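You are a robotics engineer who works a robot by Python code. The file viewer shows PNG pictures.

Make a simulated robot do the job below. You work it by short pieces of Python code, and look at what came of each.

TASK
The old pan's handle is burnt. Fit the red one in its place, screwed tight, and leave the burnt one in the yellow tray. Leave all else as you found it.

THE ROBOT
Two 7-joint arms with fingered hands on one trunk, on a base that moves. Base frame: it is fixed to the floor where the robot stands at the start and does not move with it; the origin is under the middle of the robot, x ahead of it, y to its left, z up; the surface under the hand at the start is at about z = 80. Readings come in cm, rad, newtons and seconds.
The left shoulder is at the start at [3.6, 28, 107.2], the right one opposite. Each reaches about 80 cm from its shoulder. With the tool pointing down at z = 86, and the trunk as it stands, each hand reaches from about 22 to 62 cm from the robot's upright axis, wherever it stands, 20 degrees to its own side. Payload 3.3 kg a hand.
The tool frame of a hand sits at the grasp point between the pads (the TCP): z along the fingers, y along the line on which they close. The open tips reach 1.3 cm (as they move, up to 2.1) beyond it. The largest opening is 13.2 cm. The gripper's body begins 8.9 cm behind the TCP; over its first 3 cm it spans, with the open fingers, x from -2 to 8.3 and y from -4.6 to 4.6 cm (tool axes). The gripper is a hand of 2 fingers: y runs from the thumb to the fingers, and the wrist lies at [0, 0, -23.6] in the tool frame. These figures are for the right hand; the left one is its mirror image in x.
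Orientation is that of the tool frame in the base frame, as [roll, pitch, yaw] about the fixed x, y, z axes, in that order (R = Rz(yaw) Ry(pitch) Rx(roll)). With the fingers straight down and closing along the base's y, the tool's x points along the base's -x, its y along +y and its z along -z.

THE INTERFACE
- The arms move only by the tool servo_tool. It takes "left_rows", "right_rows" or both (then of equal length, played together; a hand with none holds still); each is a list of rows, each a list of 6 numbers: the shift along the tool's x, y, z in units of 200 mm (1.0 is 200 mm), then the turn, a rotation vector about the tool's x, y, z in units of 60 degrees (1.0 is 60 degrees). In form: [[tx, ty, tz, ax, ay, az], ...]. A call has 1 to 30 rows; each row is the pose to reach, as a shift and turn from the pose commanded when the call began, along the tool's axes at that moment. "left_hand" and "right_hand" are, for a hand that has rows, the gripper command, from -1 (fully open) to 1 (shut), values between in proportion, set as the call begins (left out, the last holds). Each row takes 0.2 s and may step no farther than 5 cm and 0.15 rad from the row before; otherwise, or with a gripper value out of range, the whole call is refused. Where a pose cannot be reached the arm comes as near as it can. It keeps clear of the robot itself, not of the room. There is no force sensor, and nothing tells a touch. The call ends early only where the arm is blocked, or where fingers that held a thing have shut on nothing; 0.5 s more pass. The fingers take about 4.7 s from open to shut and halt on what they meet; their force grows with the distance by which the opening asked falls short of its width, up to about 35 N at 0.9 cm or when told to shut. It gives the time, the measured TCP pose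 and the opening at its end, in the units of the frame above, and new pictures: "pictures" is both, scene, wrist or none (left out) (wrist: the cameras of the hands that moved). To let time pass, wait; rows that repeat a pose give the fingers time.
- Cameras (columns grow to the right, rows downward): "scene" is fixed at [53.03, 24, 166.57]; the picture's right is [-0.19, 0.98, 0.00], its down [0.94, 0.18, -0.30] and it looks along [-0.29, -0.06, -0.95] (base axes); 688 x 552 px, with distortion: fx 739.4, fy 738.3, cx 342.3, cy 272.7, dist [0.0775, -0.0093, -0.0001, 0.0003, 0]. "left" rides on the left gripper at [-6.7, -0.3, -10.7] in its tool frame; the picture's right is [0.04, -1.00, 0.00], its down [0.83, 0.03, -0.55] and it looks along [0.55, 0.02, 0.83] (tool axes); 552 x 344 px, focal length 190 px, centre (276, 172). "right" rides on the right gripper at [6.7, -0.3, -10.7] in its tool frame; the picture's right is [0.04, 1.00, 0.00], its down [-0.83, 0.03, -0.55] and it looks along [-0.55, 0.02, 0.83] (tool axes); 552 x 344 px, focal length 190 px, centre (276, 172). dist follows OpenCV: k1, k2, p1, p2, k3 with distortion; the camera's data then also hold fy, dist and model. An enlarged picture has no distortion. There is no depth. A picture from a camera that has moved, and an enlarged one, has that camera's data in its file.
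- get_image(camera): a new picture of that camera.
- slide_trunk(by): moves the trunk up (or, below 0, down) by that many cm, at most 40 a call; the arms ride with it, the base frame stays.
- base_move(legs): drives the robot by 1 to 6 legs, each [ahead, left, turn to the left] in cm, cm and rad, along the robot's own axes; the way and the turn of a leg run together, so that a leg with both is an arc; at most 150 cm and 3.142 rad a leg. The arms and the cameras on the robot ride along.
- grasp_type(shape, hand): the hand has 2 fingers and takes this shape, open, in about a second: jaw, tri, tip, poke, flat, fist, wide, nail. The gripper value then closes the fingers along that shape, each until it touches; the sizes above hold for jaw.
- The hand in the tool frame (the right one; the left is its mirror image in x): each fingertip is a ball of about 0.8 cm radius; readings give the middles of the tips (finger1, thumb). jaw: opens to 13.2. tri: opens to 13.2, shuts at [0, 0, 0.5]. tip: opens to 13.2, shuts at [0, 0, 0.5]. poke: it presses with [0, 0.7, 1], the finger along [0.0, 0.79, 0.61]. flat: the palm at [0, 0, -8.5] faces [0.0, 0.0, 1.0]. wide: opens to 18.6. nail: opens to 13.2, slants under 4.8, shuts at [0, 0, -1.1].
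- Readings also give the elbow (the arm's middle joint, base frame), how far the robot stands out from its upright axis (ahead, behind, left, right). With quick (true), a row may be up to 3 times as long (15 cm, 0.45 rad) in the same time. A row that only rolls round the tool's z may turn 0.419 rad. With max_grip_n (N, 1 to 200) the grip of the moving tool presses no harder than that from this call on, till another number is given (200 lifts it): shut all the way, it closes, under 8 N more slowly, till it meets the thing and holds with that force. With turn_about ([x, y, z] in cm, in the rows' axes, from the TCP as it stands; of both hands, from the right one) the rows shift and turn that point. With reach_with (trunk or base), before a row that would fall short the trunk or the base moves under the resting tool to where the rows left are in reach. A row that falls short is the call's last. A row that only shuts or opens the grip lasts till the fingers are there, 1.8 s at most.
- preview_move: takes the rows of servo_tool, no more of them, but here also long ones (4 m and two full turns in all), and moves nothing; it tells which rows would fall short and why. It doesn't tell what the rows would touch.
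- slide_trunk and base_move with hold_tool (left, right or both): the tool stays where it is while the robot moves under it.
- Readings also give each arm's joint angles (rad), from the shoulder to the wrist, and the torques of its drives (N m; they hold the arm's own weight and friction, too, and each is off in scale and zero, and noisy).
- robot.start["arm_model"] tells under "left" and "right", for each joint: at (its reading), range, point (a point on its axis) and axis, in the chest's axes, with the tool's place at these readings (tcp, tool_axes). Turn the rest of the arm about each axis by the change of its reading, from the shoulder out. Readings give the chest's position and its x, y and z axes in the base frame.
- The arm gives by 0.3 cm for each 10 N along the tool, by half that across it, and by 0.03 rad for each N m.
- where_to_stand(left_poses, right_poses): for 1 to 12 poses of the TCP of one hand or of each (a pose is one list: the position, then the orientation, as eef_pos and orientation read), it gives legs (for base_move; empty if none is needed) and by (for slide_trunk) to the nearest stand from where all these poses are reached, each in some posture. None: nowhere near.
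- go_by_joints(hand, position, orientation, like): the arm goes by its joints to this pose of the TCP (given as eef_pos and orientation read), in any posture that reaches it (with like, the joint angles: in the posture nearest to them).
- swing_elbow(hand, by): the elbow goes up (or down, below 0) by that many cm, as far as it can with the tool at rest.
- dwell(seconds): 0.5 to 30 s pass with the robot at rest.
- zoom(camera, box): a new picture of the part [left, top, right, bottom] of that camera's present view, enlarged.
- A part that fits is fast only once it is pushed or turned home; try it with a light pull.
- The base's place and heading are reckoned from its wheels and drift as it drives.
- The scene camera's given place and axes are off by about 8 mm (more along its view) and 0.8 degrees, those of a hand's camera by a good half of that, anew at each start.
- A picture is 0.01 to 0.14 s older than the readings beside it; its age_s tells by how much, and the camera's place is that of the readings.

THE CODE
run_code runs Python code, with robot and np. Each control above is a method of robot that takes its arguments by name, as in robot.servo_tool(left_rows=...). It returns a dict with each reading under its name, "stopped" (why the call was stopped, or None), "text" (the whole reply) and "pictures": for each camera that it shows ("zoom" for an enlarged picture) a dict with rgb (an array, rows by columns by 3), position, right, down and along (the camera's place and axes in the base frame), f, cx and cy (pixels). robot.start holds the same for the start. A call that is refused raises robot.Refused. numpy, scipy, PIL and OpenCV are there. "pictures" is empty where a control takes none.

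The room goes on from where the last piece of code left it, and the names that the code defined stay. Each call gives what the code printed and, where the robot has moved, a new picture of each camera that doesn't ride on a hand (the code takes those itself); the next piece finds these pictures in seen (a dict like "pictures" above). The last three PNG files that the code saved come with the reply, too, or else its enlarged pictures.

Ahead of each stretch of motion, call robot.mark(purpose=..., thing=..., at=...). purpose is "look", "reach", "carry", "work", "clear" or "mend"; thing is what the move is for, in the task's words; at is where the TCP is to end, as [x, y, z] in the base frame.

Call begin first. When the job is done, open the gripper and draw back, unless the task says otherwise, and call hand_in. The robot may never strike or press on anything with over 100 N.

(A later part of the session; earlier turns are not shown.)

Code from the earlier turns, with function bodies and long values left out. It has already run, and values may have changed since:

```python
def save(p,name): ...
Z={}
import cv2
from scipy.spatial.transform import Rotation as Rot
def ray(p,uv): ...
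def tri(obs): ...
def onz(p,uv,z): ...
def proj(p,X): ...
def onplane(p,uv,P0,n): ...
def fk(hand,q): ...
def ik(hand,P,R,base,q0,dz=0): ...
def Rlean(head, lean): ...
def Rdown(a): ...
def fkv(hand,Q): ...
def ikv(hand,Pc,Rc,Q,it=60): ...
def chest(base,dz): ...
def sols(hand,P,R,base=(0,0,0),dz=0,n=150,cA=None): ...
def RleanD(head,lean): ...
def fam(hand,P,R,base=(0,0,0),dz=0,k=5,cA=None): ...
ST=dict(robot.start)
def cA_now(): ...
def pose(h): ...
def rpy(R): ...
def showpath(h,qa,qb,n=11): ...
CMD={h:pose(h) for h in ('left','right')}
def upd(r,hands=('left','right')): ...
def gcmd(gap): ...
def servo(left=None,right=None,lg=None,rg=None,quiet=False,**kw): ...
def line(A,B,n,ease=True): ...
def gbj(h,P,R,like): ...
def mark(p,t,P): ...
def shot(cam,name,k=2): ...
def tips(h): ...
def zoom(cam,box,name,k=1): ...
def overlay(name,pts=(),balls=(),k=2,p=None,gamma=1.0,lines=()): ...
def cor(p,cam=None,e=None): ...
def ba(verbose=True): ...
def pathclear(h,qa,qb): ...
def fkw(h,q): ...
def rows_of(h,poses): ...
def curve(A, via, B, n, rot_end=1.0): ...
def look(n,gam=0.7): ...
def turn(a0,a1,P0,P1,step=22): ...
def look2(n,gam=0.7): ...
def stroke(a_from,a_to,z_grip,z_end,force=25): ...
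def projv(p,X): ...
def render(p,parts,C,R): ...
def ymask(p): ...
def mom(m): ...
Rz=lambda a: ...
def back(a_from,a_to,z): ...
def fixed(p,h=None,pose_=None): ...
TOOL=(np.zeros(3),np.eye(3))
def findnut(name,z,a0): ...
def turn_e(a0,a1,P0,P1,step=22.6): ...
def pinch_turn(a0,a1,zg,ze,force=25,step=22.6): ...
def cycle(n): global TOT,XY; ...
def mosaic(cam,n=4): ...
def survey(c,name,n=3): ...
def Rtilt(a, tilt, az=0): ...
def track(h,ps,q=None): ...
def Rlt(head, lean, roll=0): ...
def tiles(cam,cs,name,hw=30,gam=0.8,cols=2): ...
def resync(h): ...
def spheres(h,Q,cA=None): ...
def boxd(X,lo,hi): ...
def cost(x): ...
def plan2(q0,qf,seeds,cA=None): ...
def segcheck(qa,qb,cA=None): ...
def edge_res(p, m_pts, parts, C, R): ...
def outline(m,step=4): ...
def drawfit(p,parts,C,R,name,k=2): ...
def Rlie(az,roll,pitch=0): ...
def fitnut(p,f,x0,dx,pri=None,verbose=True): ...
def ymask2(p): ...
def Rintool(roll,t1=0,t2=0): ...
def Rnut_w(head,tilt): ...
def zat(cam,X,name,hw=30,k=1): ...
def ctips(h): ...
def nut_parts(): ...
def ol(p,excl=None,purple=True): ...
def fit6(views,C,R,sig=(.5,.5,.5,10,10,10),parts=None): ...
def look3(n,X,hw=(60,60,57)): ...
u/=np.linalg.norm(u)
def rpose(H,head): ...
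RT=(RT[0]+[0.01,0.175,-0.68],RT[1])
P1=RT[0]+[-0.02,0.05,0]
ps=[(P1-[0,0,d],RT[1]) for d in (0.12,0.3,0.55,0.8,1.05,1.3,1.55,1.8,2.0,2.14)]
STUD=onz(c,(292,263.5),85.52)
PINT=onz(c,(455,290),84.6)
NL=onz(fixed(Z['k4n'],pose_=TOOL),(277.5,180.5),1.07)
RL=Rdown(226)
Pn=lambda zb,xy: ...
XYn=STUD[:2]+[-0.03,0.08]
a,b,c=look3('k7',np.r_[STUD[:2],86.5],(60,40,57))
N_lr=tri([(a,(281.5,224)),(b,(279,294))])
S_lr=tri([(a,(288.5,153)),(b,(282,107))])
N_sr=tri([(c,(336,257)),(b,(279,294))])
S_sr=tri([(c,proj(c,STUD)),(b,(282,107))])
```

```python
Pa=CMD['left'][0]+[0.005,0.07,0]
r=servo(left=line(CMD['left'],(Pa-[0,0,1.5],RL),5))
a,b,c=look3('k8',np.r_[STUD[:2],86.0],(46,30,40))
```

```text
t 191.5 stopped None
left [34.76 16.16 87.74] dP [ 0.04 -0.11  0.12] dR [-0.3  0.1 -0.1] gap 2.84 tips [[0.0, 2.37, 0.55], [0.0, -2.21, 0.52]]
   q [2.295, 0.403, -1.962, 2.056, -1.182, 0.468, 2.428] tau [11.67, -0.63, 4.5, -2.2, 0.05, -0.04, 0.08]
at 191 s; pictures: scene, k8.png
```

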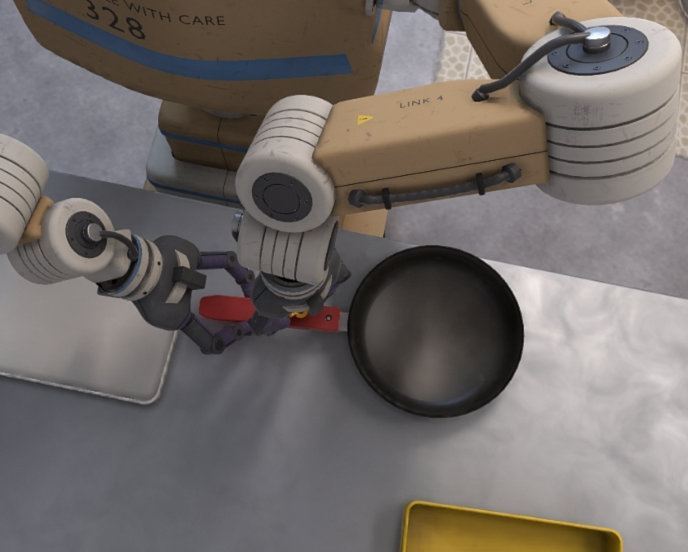

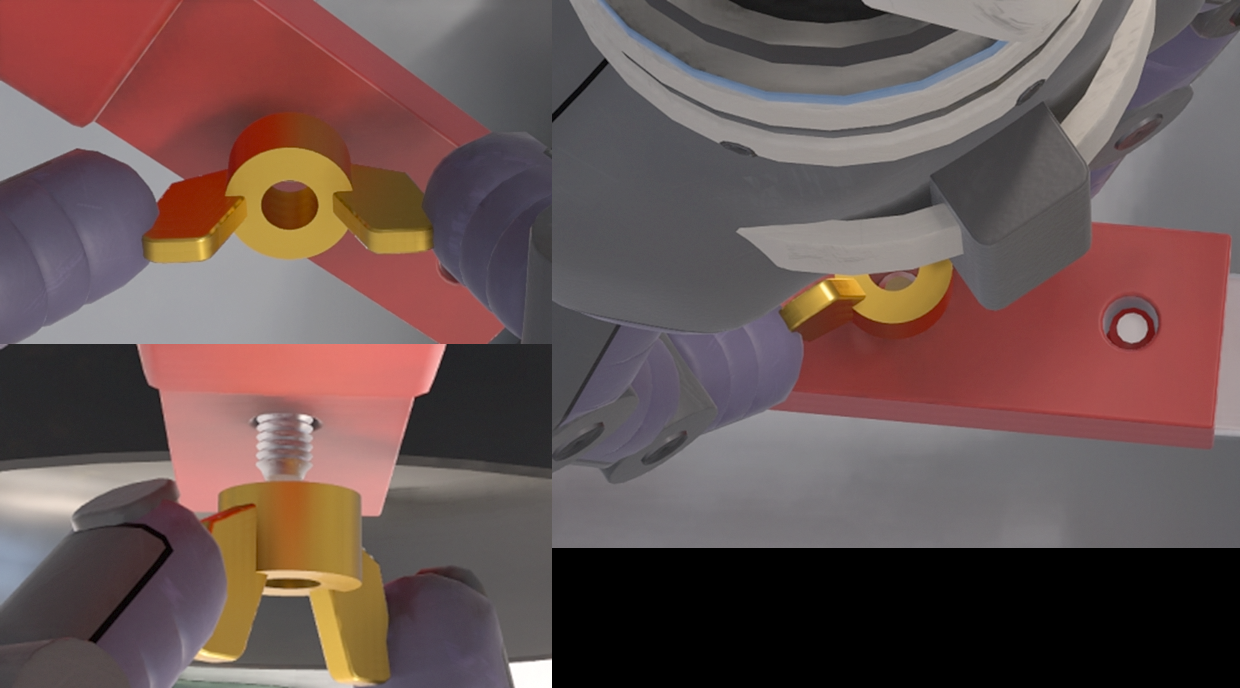

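```python
N_sr=tri([(c,(343,266)),(b,(289.5,238))]);print(N_sr,N_sr[0]-S_sr[0])
Pa=CMD['left'][0]+[0.06,0.03,0]
r=servo(left=[(Pa-[0,0,d],RL) for d in (0.05,0.18,0.31,0.42)])
a,b,c=look3('k9',np.r_[STUD[:2],86.0],(46,30,40))
```

```text
(array([34.79 , 16.165, 86.642]), [0.02, 0.02]) [-0.064 -0.015  1.066]
t 192.4 stopped None
left [34.78 16.32 87.25] dP [0.   0.02 0.05] dR [-0.3  0.1 -0.1] gap 2.84 tips [[0.0, 2.37, 0.55], [0.0, -2.21, 0.52]]
   q [2.285, 0.403, -1.967, 2.054, -1.18, 0.456, 2.426] tau [11.92, 0.21, 4.41, -2.44, -0.03, 0.05, 0.02]
at 192 s; pictures: scene, k9.png
```

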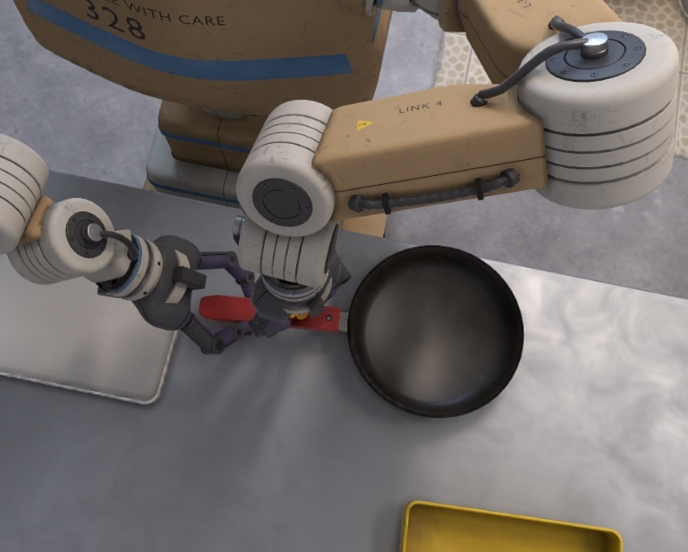

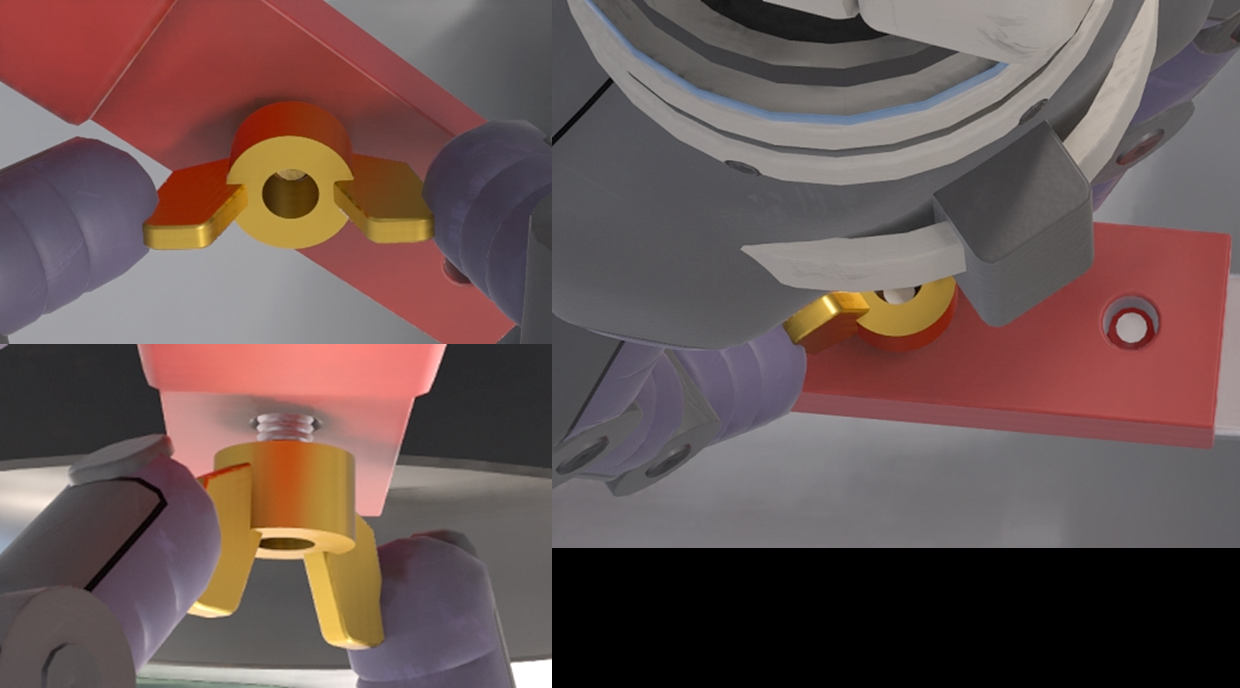

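```python
mark('work','wing nut',CMD['left'][0])
C0n=CMD['left'][0]+RL@NL
angs=[226-d for d in (5,14,26,41)]+list(np.linspace(185,-20,13)[1:])
ps=[(C0n-[0,0,0.05+(226-a_)/3600]-Rdown(a_)@(NL*[0.8,0.8,1])-RL@(NL*[0.2,0.2,0]),Rdown(a_)) for a_ in angs]
r=servo(left=ps)
a,b,c=look3('k10',np.r_[STUD[:2],86.0],(46,30,40))
```

```text
time: 195.9
left_eef_pos: [34.92, 16.21, 87.18]
left_orientation: [-3.139, -0.007, 3.029]
left_finger_gap: 1.29
left_shape: jaw
left_fingertips: [[-0.02, 1.49, 0.41], [0.01, -1.3, 0.37]]
left_joint angles: [2.456, 0.307, -2.229, 2.063, -0.894, 0.515, -1.581]
left_joint torques: [11.03, -0.27, 3.66, -3.06, 0.0, 0.06, 0.02]
left_elbow: [23.98, 32.46, 126.35]
right_eef_pos: [35.51, 10.14, 84.98]
right_orientation: [3.137, 0.615, -1.477]
right_finger_gap: 2.45
right_shape: jaw
right_fingertips: [[0.05, 1.87, 0.5], [0.04, -2.0, 0.42]]
right_joint angles: [1.906, -0.003, -1.808, 1.59, -0.691, 0.25, 0.093]
right_joint torques: [14.51, 2.38, 5.44, -2.1, 0.85, -0.19, 0.04]
right_elbow: [31.89, -27.28, 114.0]
left joints allow a turn about the tool's z of: [1.396, -4.538]
trunk travel left (down, up): [-35.5, 40.6]
robot x, y, heading: [0.18, -1.91, 0.004]
stands out: [44.3, 29.1, 41.5, 33.6]
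chest position: [1.9, -1.9, 107.25]
chest axes: [[0.997, 0.0013, -0.0779], [-0.0014, 1.0, -0.0008], [0.0779, 0.0009, 0.997]]
stopped in row 16 (left hand): the held thing left the tool; the commanded pose is now the measured one
t 195.9 stopped stopped in row 16 (left hand): the held thing left the tool; the commanded pose is now the measured one
left [34.92 16.21 87.18] dP [-0.01 -0.08  0.1 ] dR [-0.1  0.4 13.5] gap 1.29 tips [[-0.02, 1.49, 0.41], [0.01, -1.3, 0.37]]
   q [2.456, 0.307, -2.229, 2.063, -0.894, 0.515, -1.581] tau [11.03, -0.27, 3.66, -3.06, 0.0, 0.06, 0.02]
at 196 s; pictures: scene, k10.png
```

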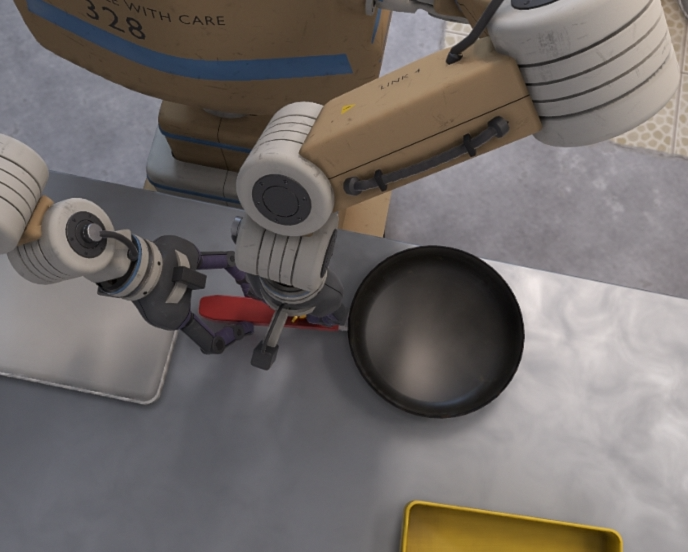

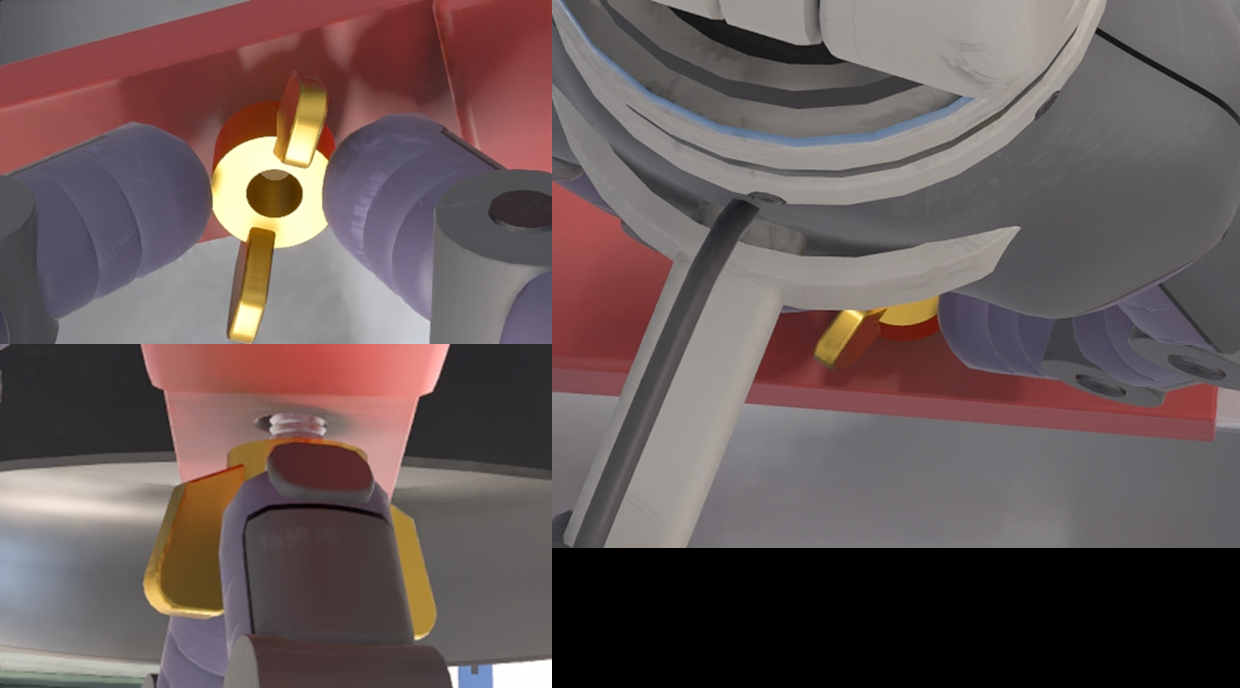

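```python
resync('left');A0=np.degrees(Rot.from_matrix(CMD['left'][1]@Rdown(0).T).as_rotvec()[2]);print(A0)
r=servo(left=[CMD['left']],lg=4.4)
ZN=85.83+0.36
def ymask(p):
    hsv=cv2.cvtColor(cv2.GaussianBlur(p['rgb'],(3,3),0),cv2.COLOR_RGB2HSV);H,S_,V=[hsv[...,i] for i in range(3)]
    m=(((H>=10)&(H<=35)&((S_>120)|((V>190)&(S_>50)))&(V>25))|((H<12)&(S_>205))).astype(np.uint8)
    m=cv2.morphologyEx(m,cv2.MORPH_CLOSE,np.ones((5,5),np.uint8));m=cv2.morphologyEx(m,cv2.MORPH_OPEN,np.ones((5,5),np.uint8))
    cs,_=cv2.findContours(m,cv2.RETR_EXTERNAL,cv2.CHAIN_APPROX_NONE);o=np.zeros_like(m);cv2.drawContours(o,[max(cs,key=cv2.contourArea)],-1,1,-1);return o
x,iou=findnut('n20',ZN,71)
a,b,c=look3('k11',np.r_[STUD[:2],86.0],(46,30,40))
print(robot.preview_move(left_rows=rows_of('left',turn(A0,x[2]+180,CMD['left'][0],np.r_[x[:2],ZN+1.0])))['text'])
```

```text
resync left [34.88  16.206 87.08 ] was [34.928 16.291 87.082] dR [-0.04  0.25 13.49] res 0.1
-6.5126954010134055
t 196.9 stopped None
left [34.93 16.26 87.14] dP [0.05 0.05 0.06] dR [-0.1  0.2  0.1] gap 4.53 tips [[-0.03, 3.02, 0.49], [0.05, -3.09, 0.44]]
   q [2.454, 0.311, -2.229, 2.063, -0.894, 0.515, -1.585] tau [11.62, 0.12, 3.82, -2.81, -0.05, 0.01, 0.04]
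nut at [34.653 16.176 67.223] iou 0.934
every row is in reach
left fingertips at the last pose, as now bent (base frame): [[37.4, 15.1, 86.8], [31.8, 17.4, 86.8]]
at 197 s; pictures: scene, n20.png, k11.png
```

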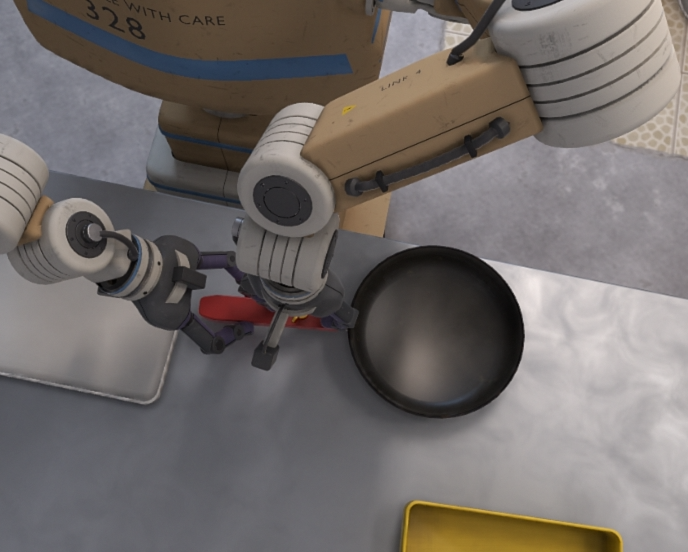

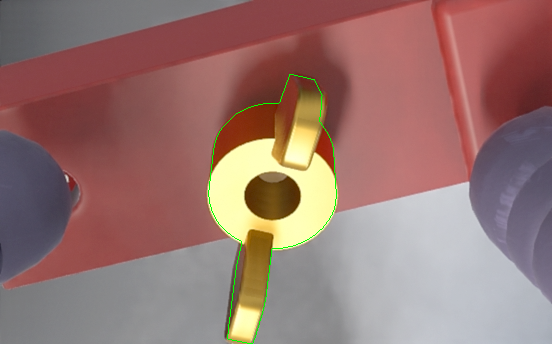

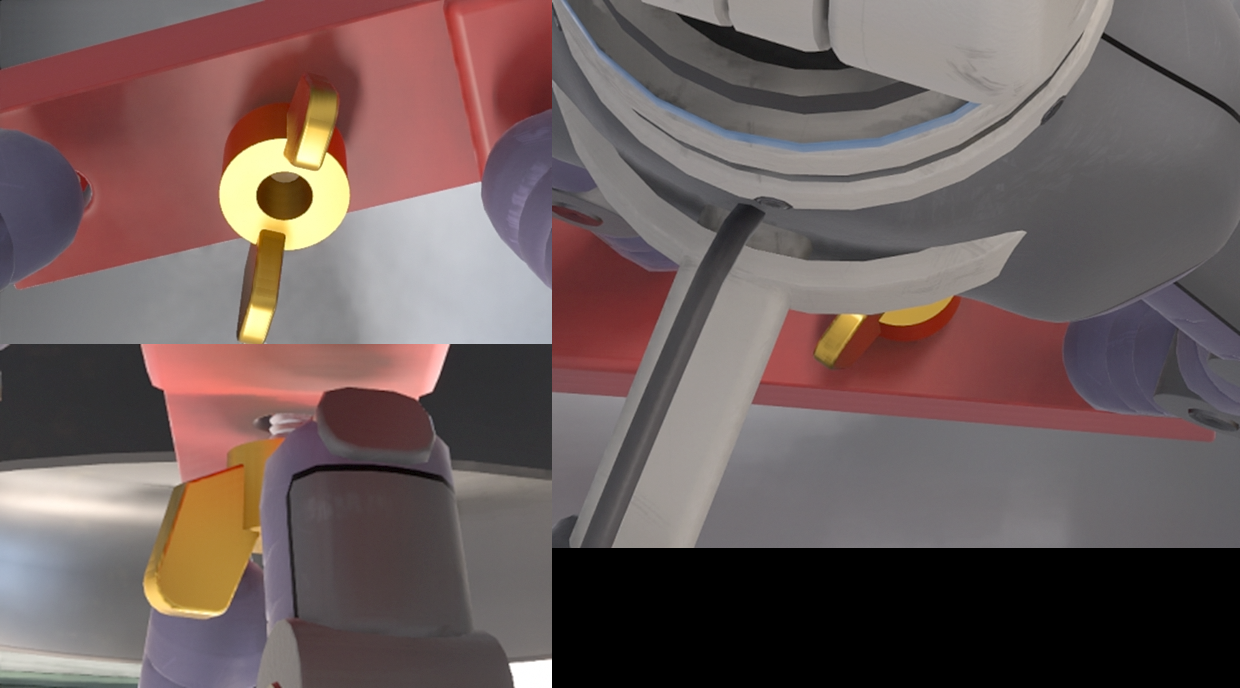

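```python
XY=np.array([34.69,16.2]);AN=x[2]+180
r=servo(left=turn(A0,AN,CMD['left'][0],np.r_[XY,ZN+1.0],22.6))
x,iou=findnut('n21',ZN,AN)
if not r['stopped'] and iou>0.85 and np.linalg.norm(x[:2]-XY)<0.3:
    XY=XY+0.8*(x[:2]-XY);AN=x[2]
    r=servo(left=[(np.r_[XY,ZN+1.0],Rdown(AN))]*5,lg=0,max_grip_n=5)
    _=look3('k12',np.r_[STUD[:2],86.0],(46,30,40))
    r=servo(left=[(np.r_[XY,ZN+1.0+d],Rdown(AN)) for d in (0.08,0.16)])
    _=look3('k13',np.r_[STUD[:2],86.0],(46,30,40))
```

```text
t 199.9 stopped None
left [34.74 16.23 87.3 ] dP [0.05 0.03 0.11] dR [-0.3  0.1  0.3] gap 4.5 tips [[-0.03, 3.02, 0.49], [0.05, -3.09, 0.44]]
   q [2.229, 0.417, -1.89, 2.049, -1.257, 0.436, 2.794] tau [11.74, -0.58, 4.7, -1.93, -0.05, -0.06, 0.04]
nut at [ 34.688  16.263 245.348] iou 0.948
t 201.1 stopped None
left [34.77 16.28 87.3 ] dP [0.08 0.03 0.11] dR [-0.2  0.2  0.1] gap 3.05 tips [[0.07, 2.47, 0.48], [-0.01, -2.25, 0.49]]
   q [2.229, 0.417, -1.892, 2.047, -1.257, 0.438, 2.756] tau [11.98, -0.25, 4.92, -2.28, 0.13, -0.13, 0.03]
t 201.9 stopped None
left [34.75 16.34 87.42] dP [0.06 0.09 0.07] dR [-0.2  0.2  0.3] gap 2.99 tips [[0.07, 2.47, 0.48], [-0.02, -2.22, 0.53]]
   q [2.26, 0.408, -1.929, 2.047, -1.22, 0.452, 2.761] tau [13.41, 0.19, 5.01, -2.35, 0.16, 0.09, -0.01]
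at 202 s; pictures: scene, n21.png, k12.png, k13.png
```

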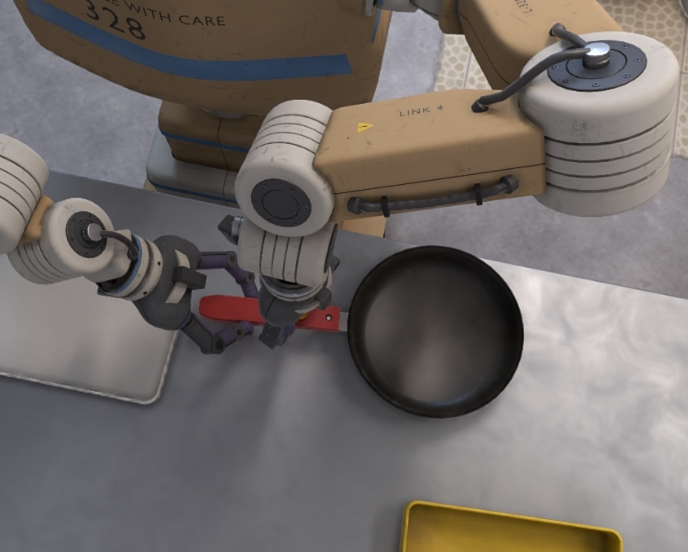

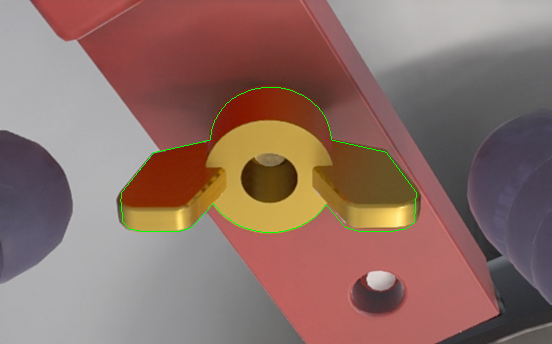

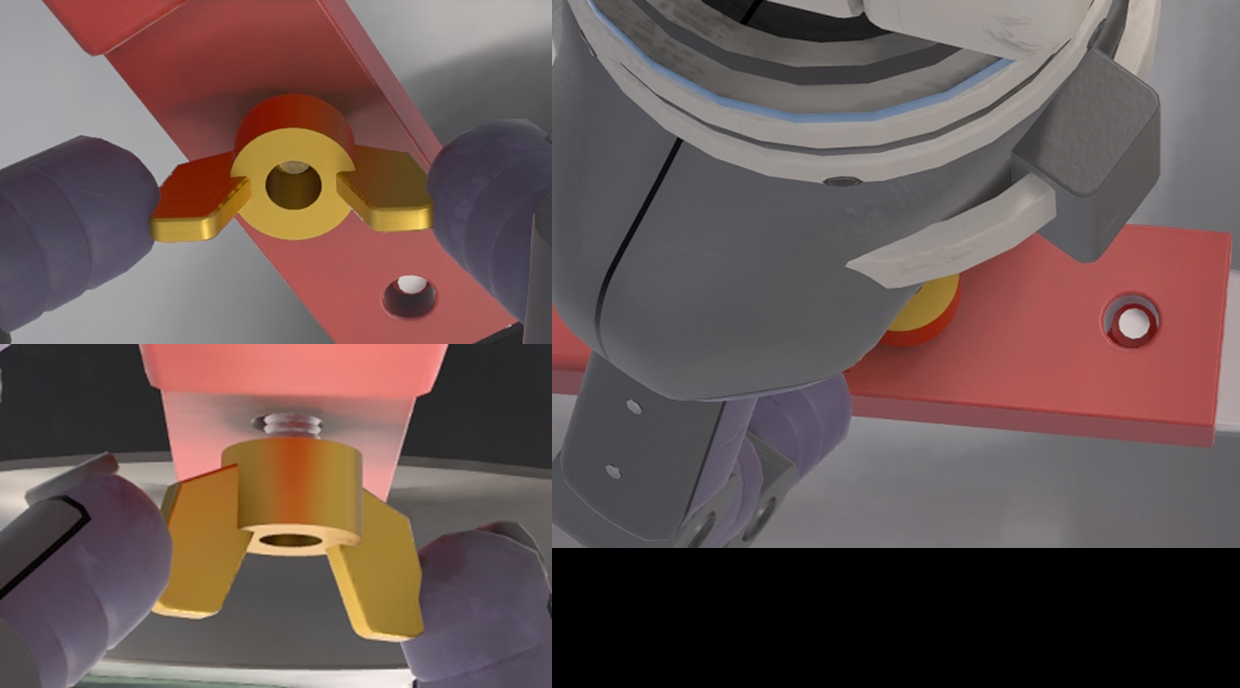

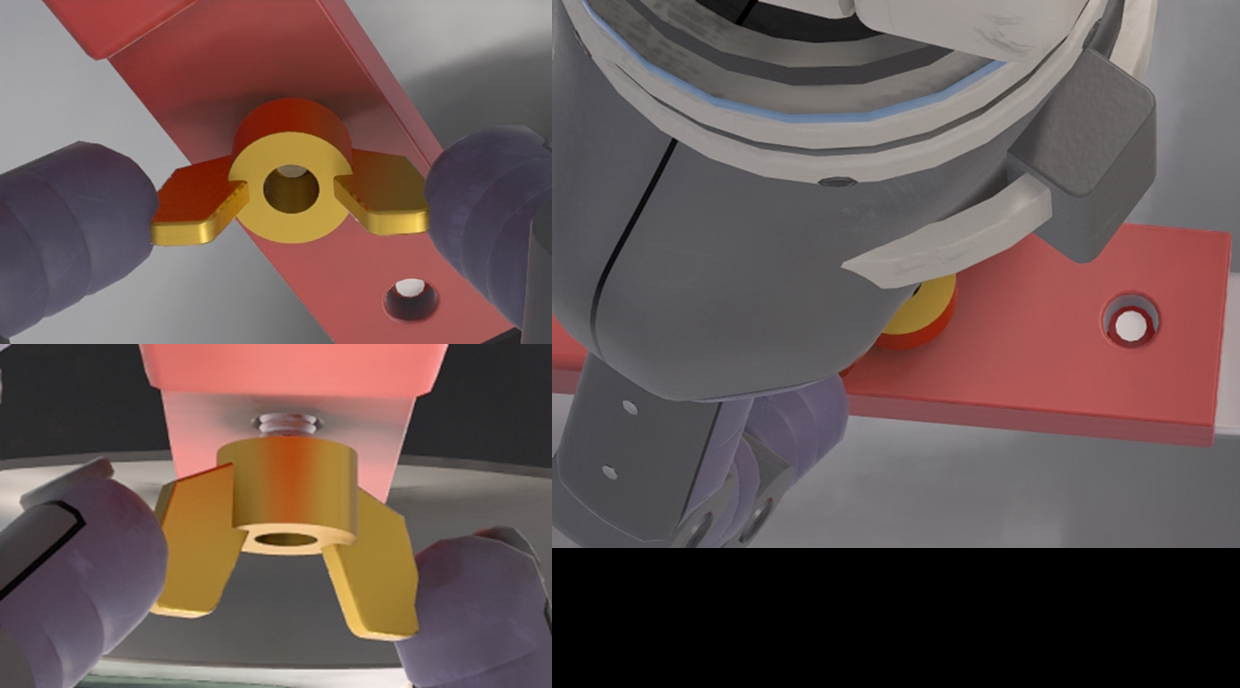

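```python
XY=np.array([34.73,16.24]);TOT=161
zg=ZN+1.02
r=servo(left=[(np.r_[XY,zg],Rdown(AN))]*2,lg=0,max_grip_n=22)
if 2.6<ST['left_finger_gap']<3.1:
    r=servo(left=turn_e(AN,-10,np.r_[XY,zg],np.r_[XY,zg-0.13],21));TOT+=AN+10
    _=look3('k14',np.r_[STUD[:2],86.0],(46,30,40))
```

```text
t 203.2 stopped None
left [34.73 16.37 87.37] dP [0.   0.13 0.16] dR [-0.2  0.2  0.3] gap 2.93 tips [[-0.07, 2.25, 0.51], [-0.02, -2.12, 0.41]]
   q [2.258, 0.412, -1.927, 2.051, -1.22, 0.45, 2.763] tau [13.29, 0.31, 5.44, -2.46, -0.06, 0.18, 0.04]
t 206.4 stopped None
left [34.59 16.29 87.15] dP [-0.14  0.05  0.07] dR [ 0.1  0.2 -0. ] gap 2.91 tips [[-0.04, 2.25, 0.47], [-0.02, -2.12, 0.41]]
   q [2.452, 0.312, -2.215, 2.073, -0.906, 0.51, -1.635] tau [13.41, 1.2, 3.64, -2.78, -0.7, -0.01, -0.03]
at 206 s; pictures: scene, k14.png
```

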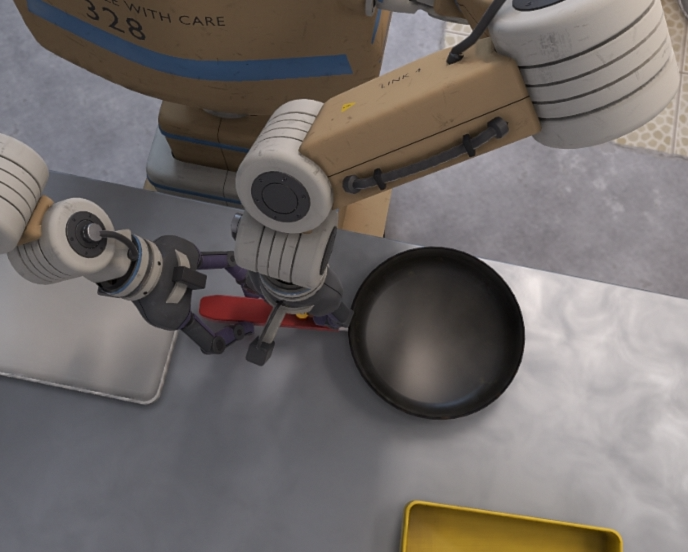

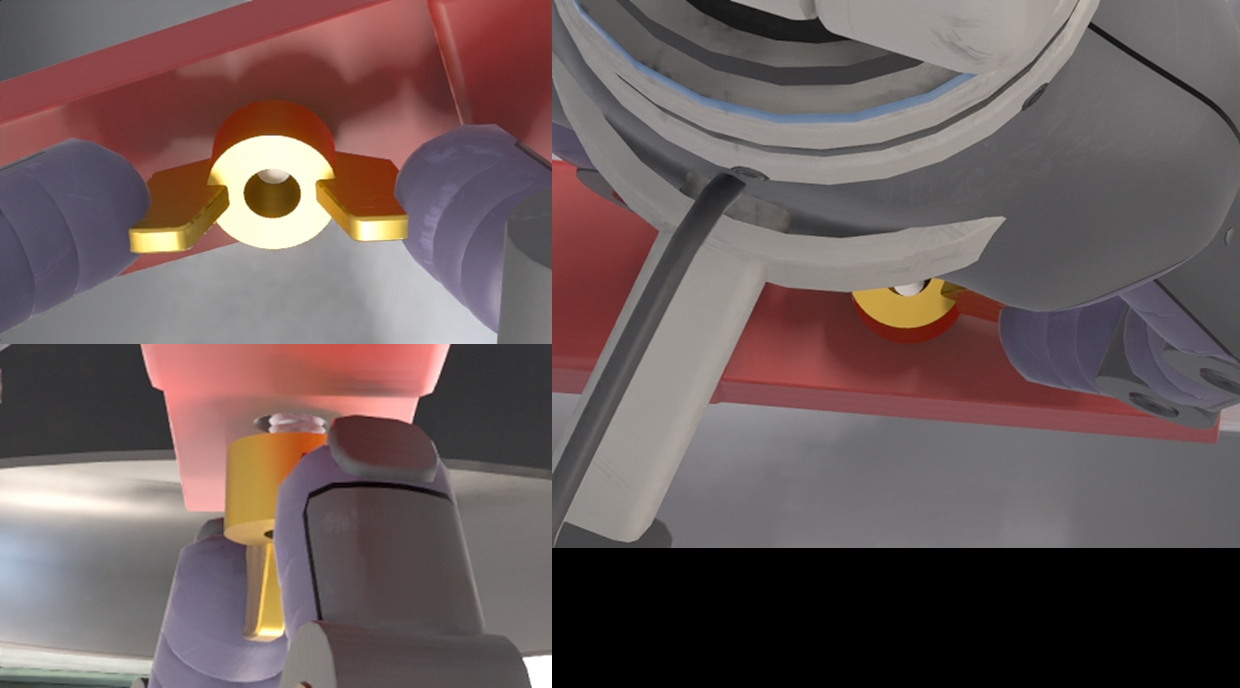

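```python
def znut():return 85.83+max(0,1440-TOT)/3600
def regrip(n,a_now,a_to,force=22):
    global XY
    zg=max(znut()+1.02,86.9)
    r=servo(left=[CMD['left']]+turn(a_now,a_to,CMD['left'][0]+[0,0,0.06],np.r_[XY,zg],22.6),lg=4.4)
    if r['stopped']:return None
    x,iou=findnut('n'+n,znut(),a_to)
    if iou<0.85 or np.linalg.norm(x[:2]-XY)>0.35 or abs(x[2]-a_to)>8:return None
    XY=XY+0.7*(x[:2]-XY)
    r=servo(left=[(np.r_[XY,zg],Rdown(x[2]+0.8))]*4,lg=0,max_grip_n=force)
    if r['stopped'] or not 2.6<ST['left_finger_gap']<3.08:return None
    return x[2]+0.8
def screw(n):
    global TOT
    a0=regrip(n,-10,170)
    if a0 is None:return False
    P=CMD['left'][0];r=servo(left=turn_e(a0,-10,P,P-[0,0,0.1],22));TOT+=180
    return not r['stopped'] and 2.6<ST['left_finger_gap']<3.2 and ST['left_joint torques'][6]>-0.12
for n in ('22','23','24'):
    ok=screw(n);print('--',ok,TOT)
    if not ok:break
import os
for n in ('22','23'):
    if ok:os.remove('n'+n+'.png')
_=look3('k15',np.r_[STUD[:2],86.0],(46,30,40))
```

```text
t 209.9 stopped None
left [34.85 16.24 87.24] dP [0.12 0.   0.11] dR [-0.2  0.1 -0.1] gap 4.61 tips [[0.05, 3.0, 0.53], [-0.03, -3.15, 0.36]]
   q [2.276, 0.401, -1.962, 2.054, -1.187, 0.45, 1.449] tau [11.85, -0.43, 4.46, -2.24, 0.0, -0.03, 0.04]
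nut at [ 34.723  16.202 170.172] iou 0.865
t 211.8 stopped None
left [34.84 16.28 87.24] dP [0.11 0.07 0.11] dR [-0.2  0.2 -0.1] gap 3.03 tips [[0.04, 2.26, 0.49], [0.07, -2.16, 0.43]]
   q [2.274, 0.405, -1.96, 2.056, -1.189, 0.45, 1.464] tau [13.02, 0.46, 4.66, -2.26, -0.4, 0.34, 0.05]
t 214.0 stopped None
left [34.76 16.33 87.03] dP [ 0.03  0.12 -0.  ] dR [-0.   0.1 -0.2] gap 3.0 tips [[-0.06, 2.2, 0.43], [0.07, -2.16, 0.43]]
   q [2.443, 0.321, -2.204, 2.075, -0.92, 0.503, -1.642] tau [12.29, 0.65, 3.64, -3.17, -0.32, 0.02, 0.02]
-- True 596.3480813486894
t 216.9 stopped None
left [34.65 16.36 87.21] dP [-0.08  0.15  0.13] dR [ 0.1 -0.   0.2] gap 4.34 tips [[0.02, 3.0, 0.51], [-0.06, -3.05, 0.49]]
   q [2.278, 0.401, -1.957, 2.056, -1.194, 0.454, 1.456] tau [11.56, -0.76, 4.46, -2.58, -0.1, 0.11, 0.05]
nut at [ 34.84   16.214 171.434] iou 0.977
t 218.1 stopped None
left [34.84 16.14 87.21] dP [ 0.03 -0.07  0.13] dR [ 0.   0.1 -0.1] gap 2.84 tips [[-0.02, 2.27, 0.44], [-0.01, -2.03, 0.36]]
   q [2.274, 0.4, -1.957, 2.049, -1.197, 0.454, 1.482] tau [12.38, 0.29, 5.14, -2.41, 0.2, -0.01, 0.09]
t 220.3 stopped None
left [34.85 16.23 87.03] dP [0.04 0.02 0.05] dR [-0.1  0.2 -0.2] gap 2.75 tips [[-0.02, 2.27, 0.44], [-0.01, -2.03, 0.36]]
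   q [2.429, 0.328, -2.19, 2.072, -0.935, 0.497, -1.646] tau [12.63, 0.73, 3.25, -2.82, -0.72, 0.1, -0.02]
-- True 776.3480813486894
t 223.2 stopped None
left [34.77 16.42 87.32] dP [-0.04  0.21  0.29] dR [-0.2  0.1  0.4] gap 4.31 tips [[-0.03, 3.0, 0.46], [0.05, -3.09, 0.54]]
   q [2.272, 0.405, -1.957, 2.051, -1.194, 0.449, 1.452] tau [11.62, 0.13, 4.43, -2.59, 0.01, 0.1, 0.01]
nut at [ 34.718  16.21  169.653] iou 0.979
t 224.4 stopped None
left [34.81 16.3  87.09] dP [0.07 0.09 0.06] dR [-0.1  0.1  0.2] gap 2.9 tips [[0.04, 2.17, 0.47], [-0.05, -2.21, 0.37]]
   q [2.269, 0.405, -1.955, 2.054, -1.194, 0.447, 1.459] tau [12.69, -0.24, 5.06, -2.39, 0.24, -0.06, 0.05]
t 226.7 stopped None
left [34.95 16.23 87.04] dP [0.21 0.02 0.11] dR [-0.3  0.2 -0.3] gap 2.85 tips [[0.04, 2.17, 0.47], [-0.06, -2.09, 0.43]]
   q [2.429, 0.328, -2.194, 2.075, -0.929, 0.494, -1.648] tau [12.01, 0.78, 3.52, -2.93, -0.45, 0.11, -0.03]
-- True 956.3480813486894
at 227 s; pictures: scene, n24.png, k15.png
```

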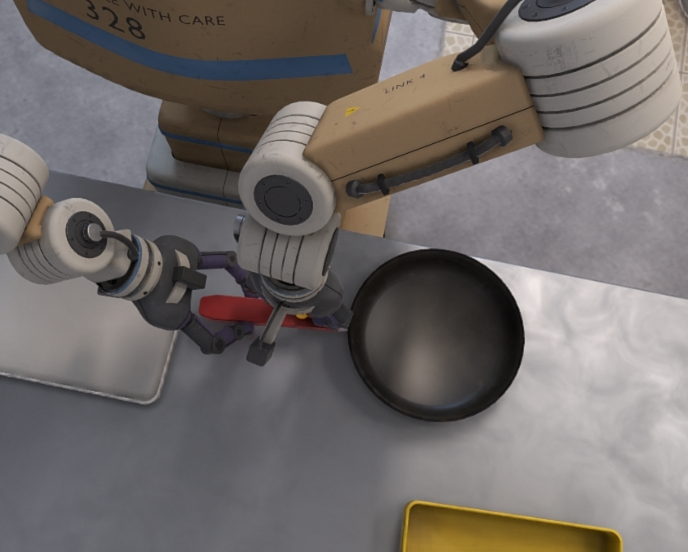

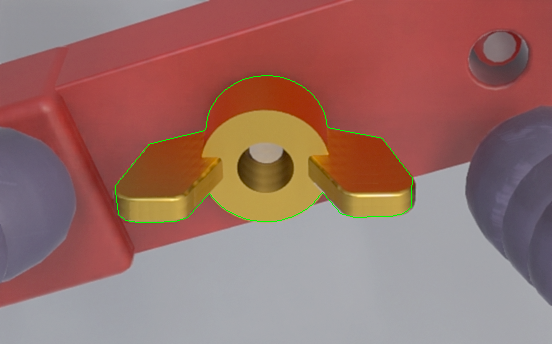

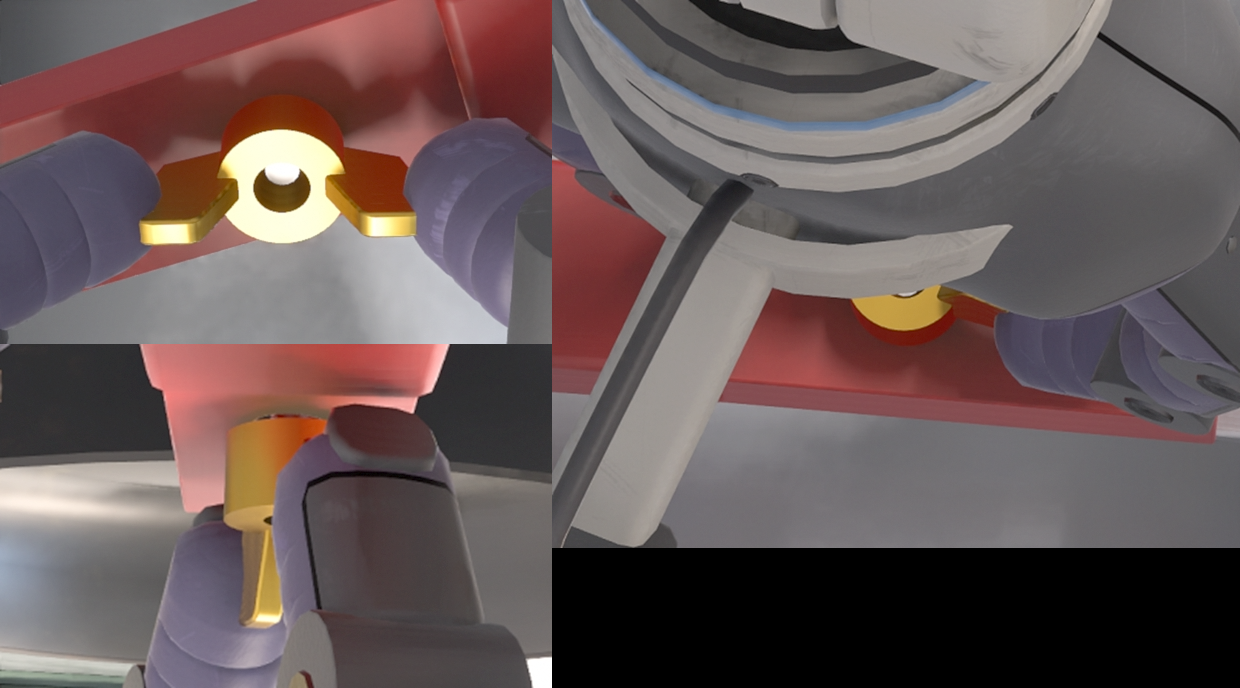

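```python
for n in ('25','26'):
    ok=screw(n);print('--',ok,TOT)
    if not ok:break
_=look3('k16',np.r_[STUD[:2],86.0],(46,30,40))
```

```text
t 229.6 stopped None
left [34.76 16.36 87.09] dP [0.02 0.15 0.11] dR [-0.1 -0.3  0.1] gap 4.44 tips [[-0.01, 2.97, 0.46], [-0.01, -3.0, 0.55]]
   q [2.272, 0.403, -1.955, 2.061, -1.192, 0.442, 1.459] tau [12.44, 0.22, 4.12, -2.09, -0.01, 0.13, -0.01]
nut at [ 34.713  16.264 169.95 ] iou 0.979
t 230.8 stopped None
left [34.76 16.3  87.15] dP [0.04 0.05 0.17] dR [-0.1 -0.2 -0.1] gap 2.9 tips [[0.04, 2.21, 0.52], [0.03, -2.1, 0.43]]
   q [2.272, 0.405, -1.955, 2.063, -1.192, 0.44, 1.468] tau [12.57, 0.34, 5.0, -2.31, 0.02, 0.08, 0.08]
t 233.1 stopped None
left [34.78 16.22 86.95] dP [ 0.06 -0.03  0.07] dR [-0.   0.  -0.2] gap 2.88 tips [[0.04, 2.21, 0.52], [0.03, -2.1, 0.43]]
   q [2.428, 0.328, -2.185, 2.075, -0.941, 0.492, -1.646] tau [12.5, 0.7, 3.4, -2.4, -0.51, 0.13, -0.01]
-- True 1136.3480813486894
t 236.1 stopped None
left [34.78 16.25 87.01] dP [0.06 0.   0.08] dR [-0.1  0.  -0. ] gap 4.48 tips [[-0.01, 3.01, 0.47], [0.05, -3.08, 0.59]]
   q [2.265, 0.405, -1.948, 2.051, -1.203, 0.447, 1.445] tau [11.93, -0.8, 4.32, -2.26, 0.0, 0.07, 0.01]
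nut at [ 34.642  16.298 170.17 ] iou 0.976
t 237.3 stopped None
left [34.78 16.33 86.84] dP [ 0.11  0.05 -0.09] dR [-0.2  0.2 -0.1] gap 3.0 tips [[-0.02, 2.25, 0.49], [-0.06, -2.26, 0.38]]
   q [2.262, 0.408, -1.946, 2.056, -1.203, 0.443, 1.463] tau [12.68, -0.6, 5.14, -2.36, 0.09, 0.03, 0.08]
t 239.7 stopped None
left [34.72 16.27 86.86] dP [ 0.05 -0.01  0.03] dR [-0.1  0.1 -0. ] gap 2.95 tips [[-0.02, 2.25, 0.49], [-0.04, -2.12, 0.39]]
   q [2.435, 0.321, -2.201, 2.077, -0.923, 0.494, -1.639] tau [13.41, 0.38, 3.51, -2.67, -0.64, -0.02, -0.03]
-- True 1316.3480813486894
at 240 s; pictures: scene, n25.png, n26.png, k16.png
```

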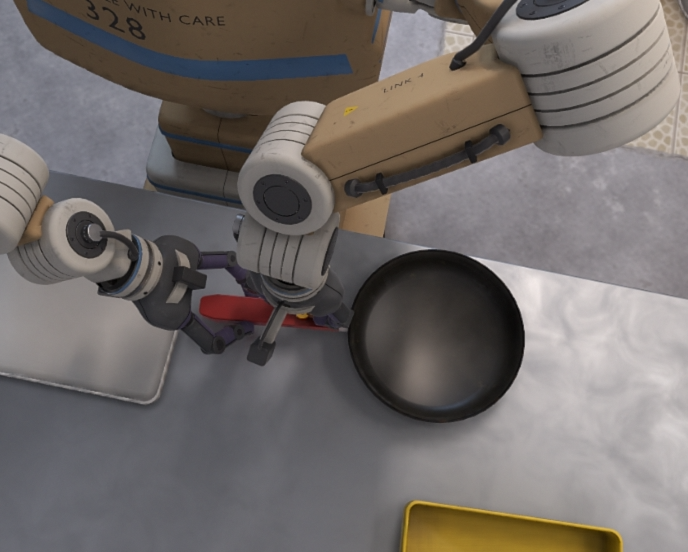

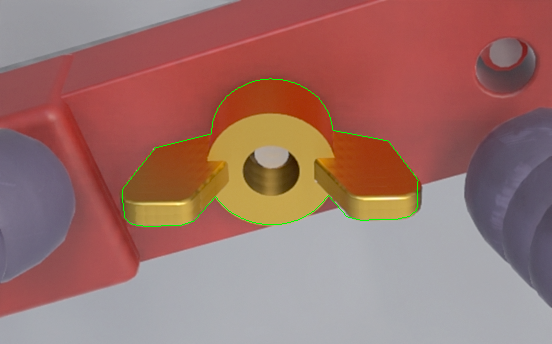

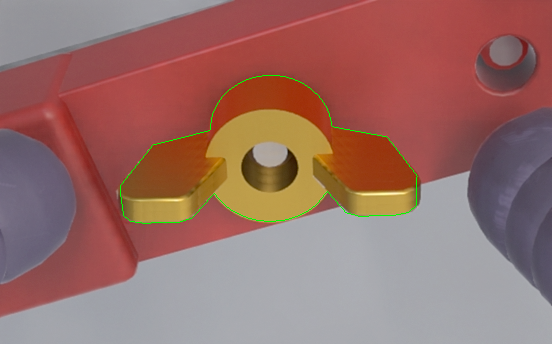

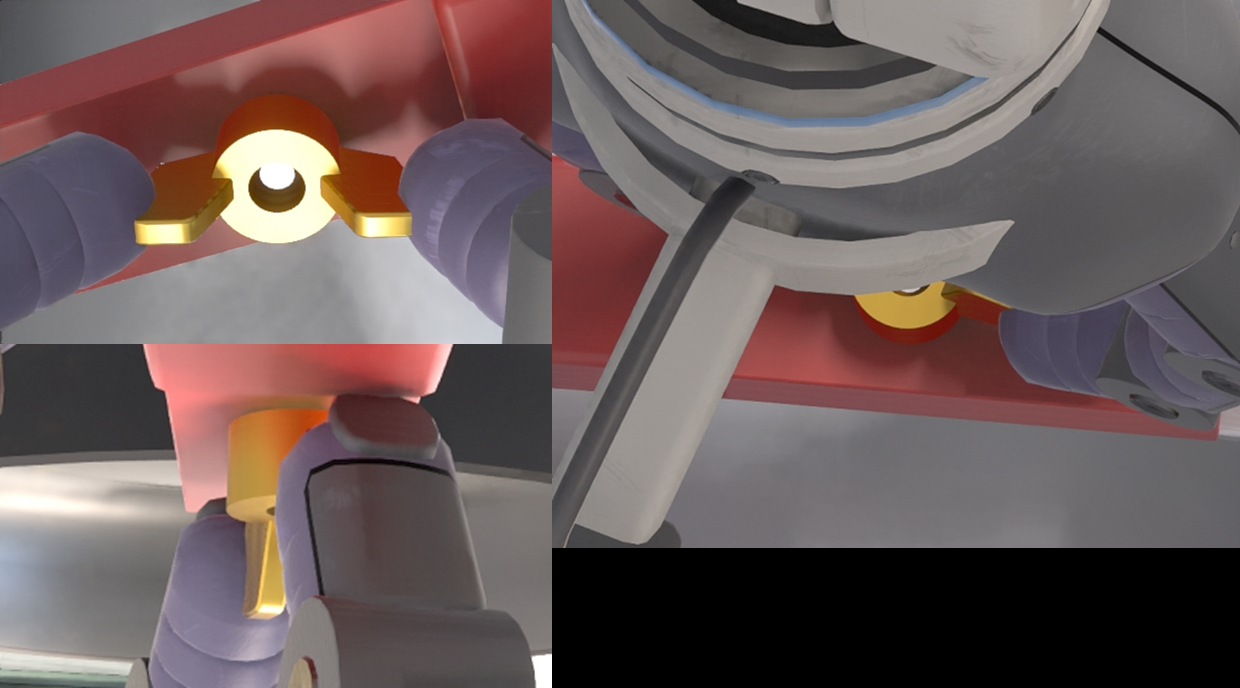

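```python
a0=regrip('27',-10,170,force=35)
if a0 is not None:
    P=CMD['left'][0]-[0,0,0.06];an=a0
    for a1 in (100,70,50,30,10):
        r=servo(left=turn(an,a1,CMD['left'][0],P,10));an=a1
        if r['stopped'] or ST['left_joint torques'][6]<-0.1 or ST['left_finger_gap']<2.6:break
    print('angle',an)
    _=look3('k17',np.r_[STUD[:2],86.0],(46,30,40))
```

```text
t 242.6 stopped None
left [34.7  16.43 87.19] dP [0.03 0.15 0.29] dR [0.1 0.1 0.2] gap 4.43 tips [[0.03, 3.01, 0.52], [-0.06, -3.0, 0.52]]
   q [2.26, 0.405, -1.943, 2.054, -1.21, 0.442, 1.452] tau [11.38, -0.06, 4.09, -2.12, 0.04, 0.0, 0.08]
nut at [ 34.674  16.231 170.482] iou 0.975
t 244.4 stopped None
left [34.79 16.35 86.88] dP [ 0.12  0.1  -0.02] dR [-0.2  0.2  0. ] gap 3.03 tips [[0.02, 2.1, 0.37], [-0.05, -2.13, 0.27]]
   q [2.253, 0.408, -1.941, 2.056, -1.208, 0.436, 1.471] tau [14.74, -0.21, 6.34, -3.11, 0.04, -0.06, 0.05]
t 246.4 stopped None
left [34.8  16.32 86.86] dP [0.13 0.07 0.02] dR [-0.1  0.2  0. ] gap 3.01 tips [[0.02, 2.1, 0.37], [-0.05, -2.13, 0.27]]
   q [2.325, 0.382, -2.039, 2.063, -1.105, 0.464, 0.244] tau [14.76, 0.36, 6.19, -2.67, 0.49, 0.34, 0.02]
t 247.4 stopped None
left [34.82 16.35 86.86] dP [0.15 0.1  0.02] dR [-0.3  0.1 -0.2] gap 3.01 tips [[0.02, 2.1, 0.37], [-0.05, -2.13, 0.27]]
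   q [2.356, 0.368, -2.086, 2.066, -1.052, 0.471, -0.272] tau [14.42, -0.24, 6.18, -3.02, 0.07, 0.21, 0.01]
t 248.2 stopped None
left [34.75 16.23 86.97] dP [ 0.08 -0.02  0.13] dR [-0.3 -0.  -0.1] gap 3.01 tips [[0.02, 2.1, 0.37], [-0.05, -2.13, 0.27]]
   q [2.367, 0.361, -2.1, 2.072, -1.037, 0.471, -0.614] tau [14.03, 0.25, 5.86, -3.2, 0.51, 0.51, 0.0]
t 248.9 stopped None
left [34.76 16.19 87.01] dP [ 0.09 -0.06  0.17] dR [-0.2 -0.3  0.2] gap 3.01 tips [[0.0, 2.2, 0.41], [-0.05, -2.13, 0.27]]
   q [2.393, 0.351, -2.138, 2.08, -0.99, 0.471, -0.944] tau [14.13, 0.57, 5.75, -2.71, 0.4, 0.51, -0.05]
t 249.7 stopped None
left [34.88 16.37 86.91] dP [0.21 0.12 0.07] dR [-0.2 -0.1  0.2] gap 3.0 tips [[0.07, 2.22, 0.45], [-0.05, -2.13, 0.27]]
   q [2.405, 0.342, -2.155, 2.075, -0.974, 0.48, -1.293] tau [13.48, -0.22, 5.33, -2.87, -0.04, 0.6, -0.12]
angle 10
at 250 s; pictures: scene, n27.png, k17.png
```

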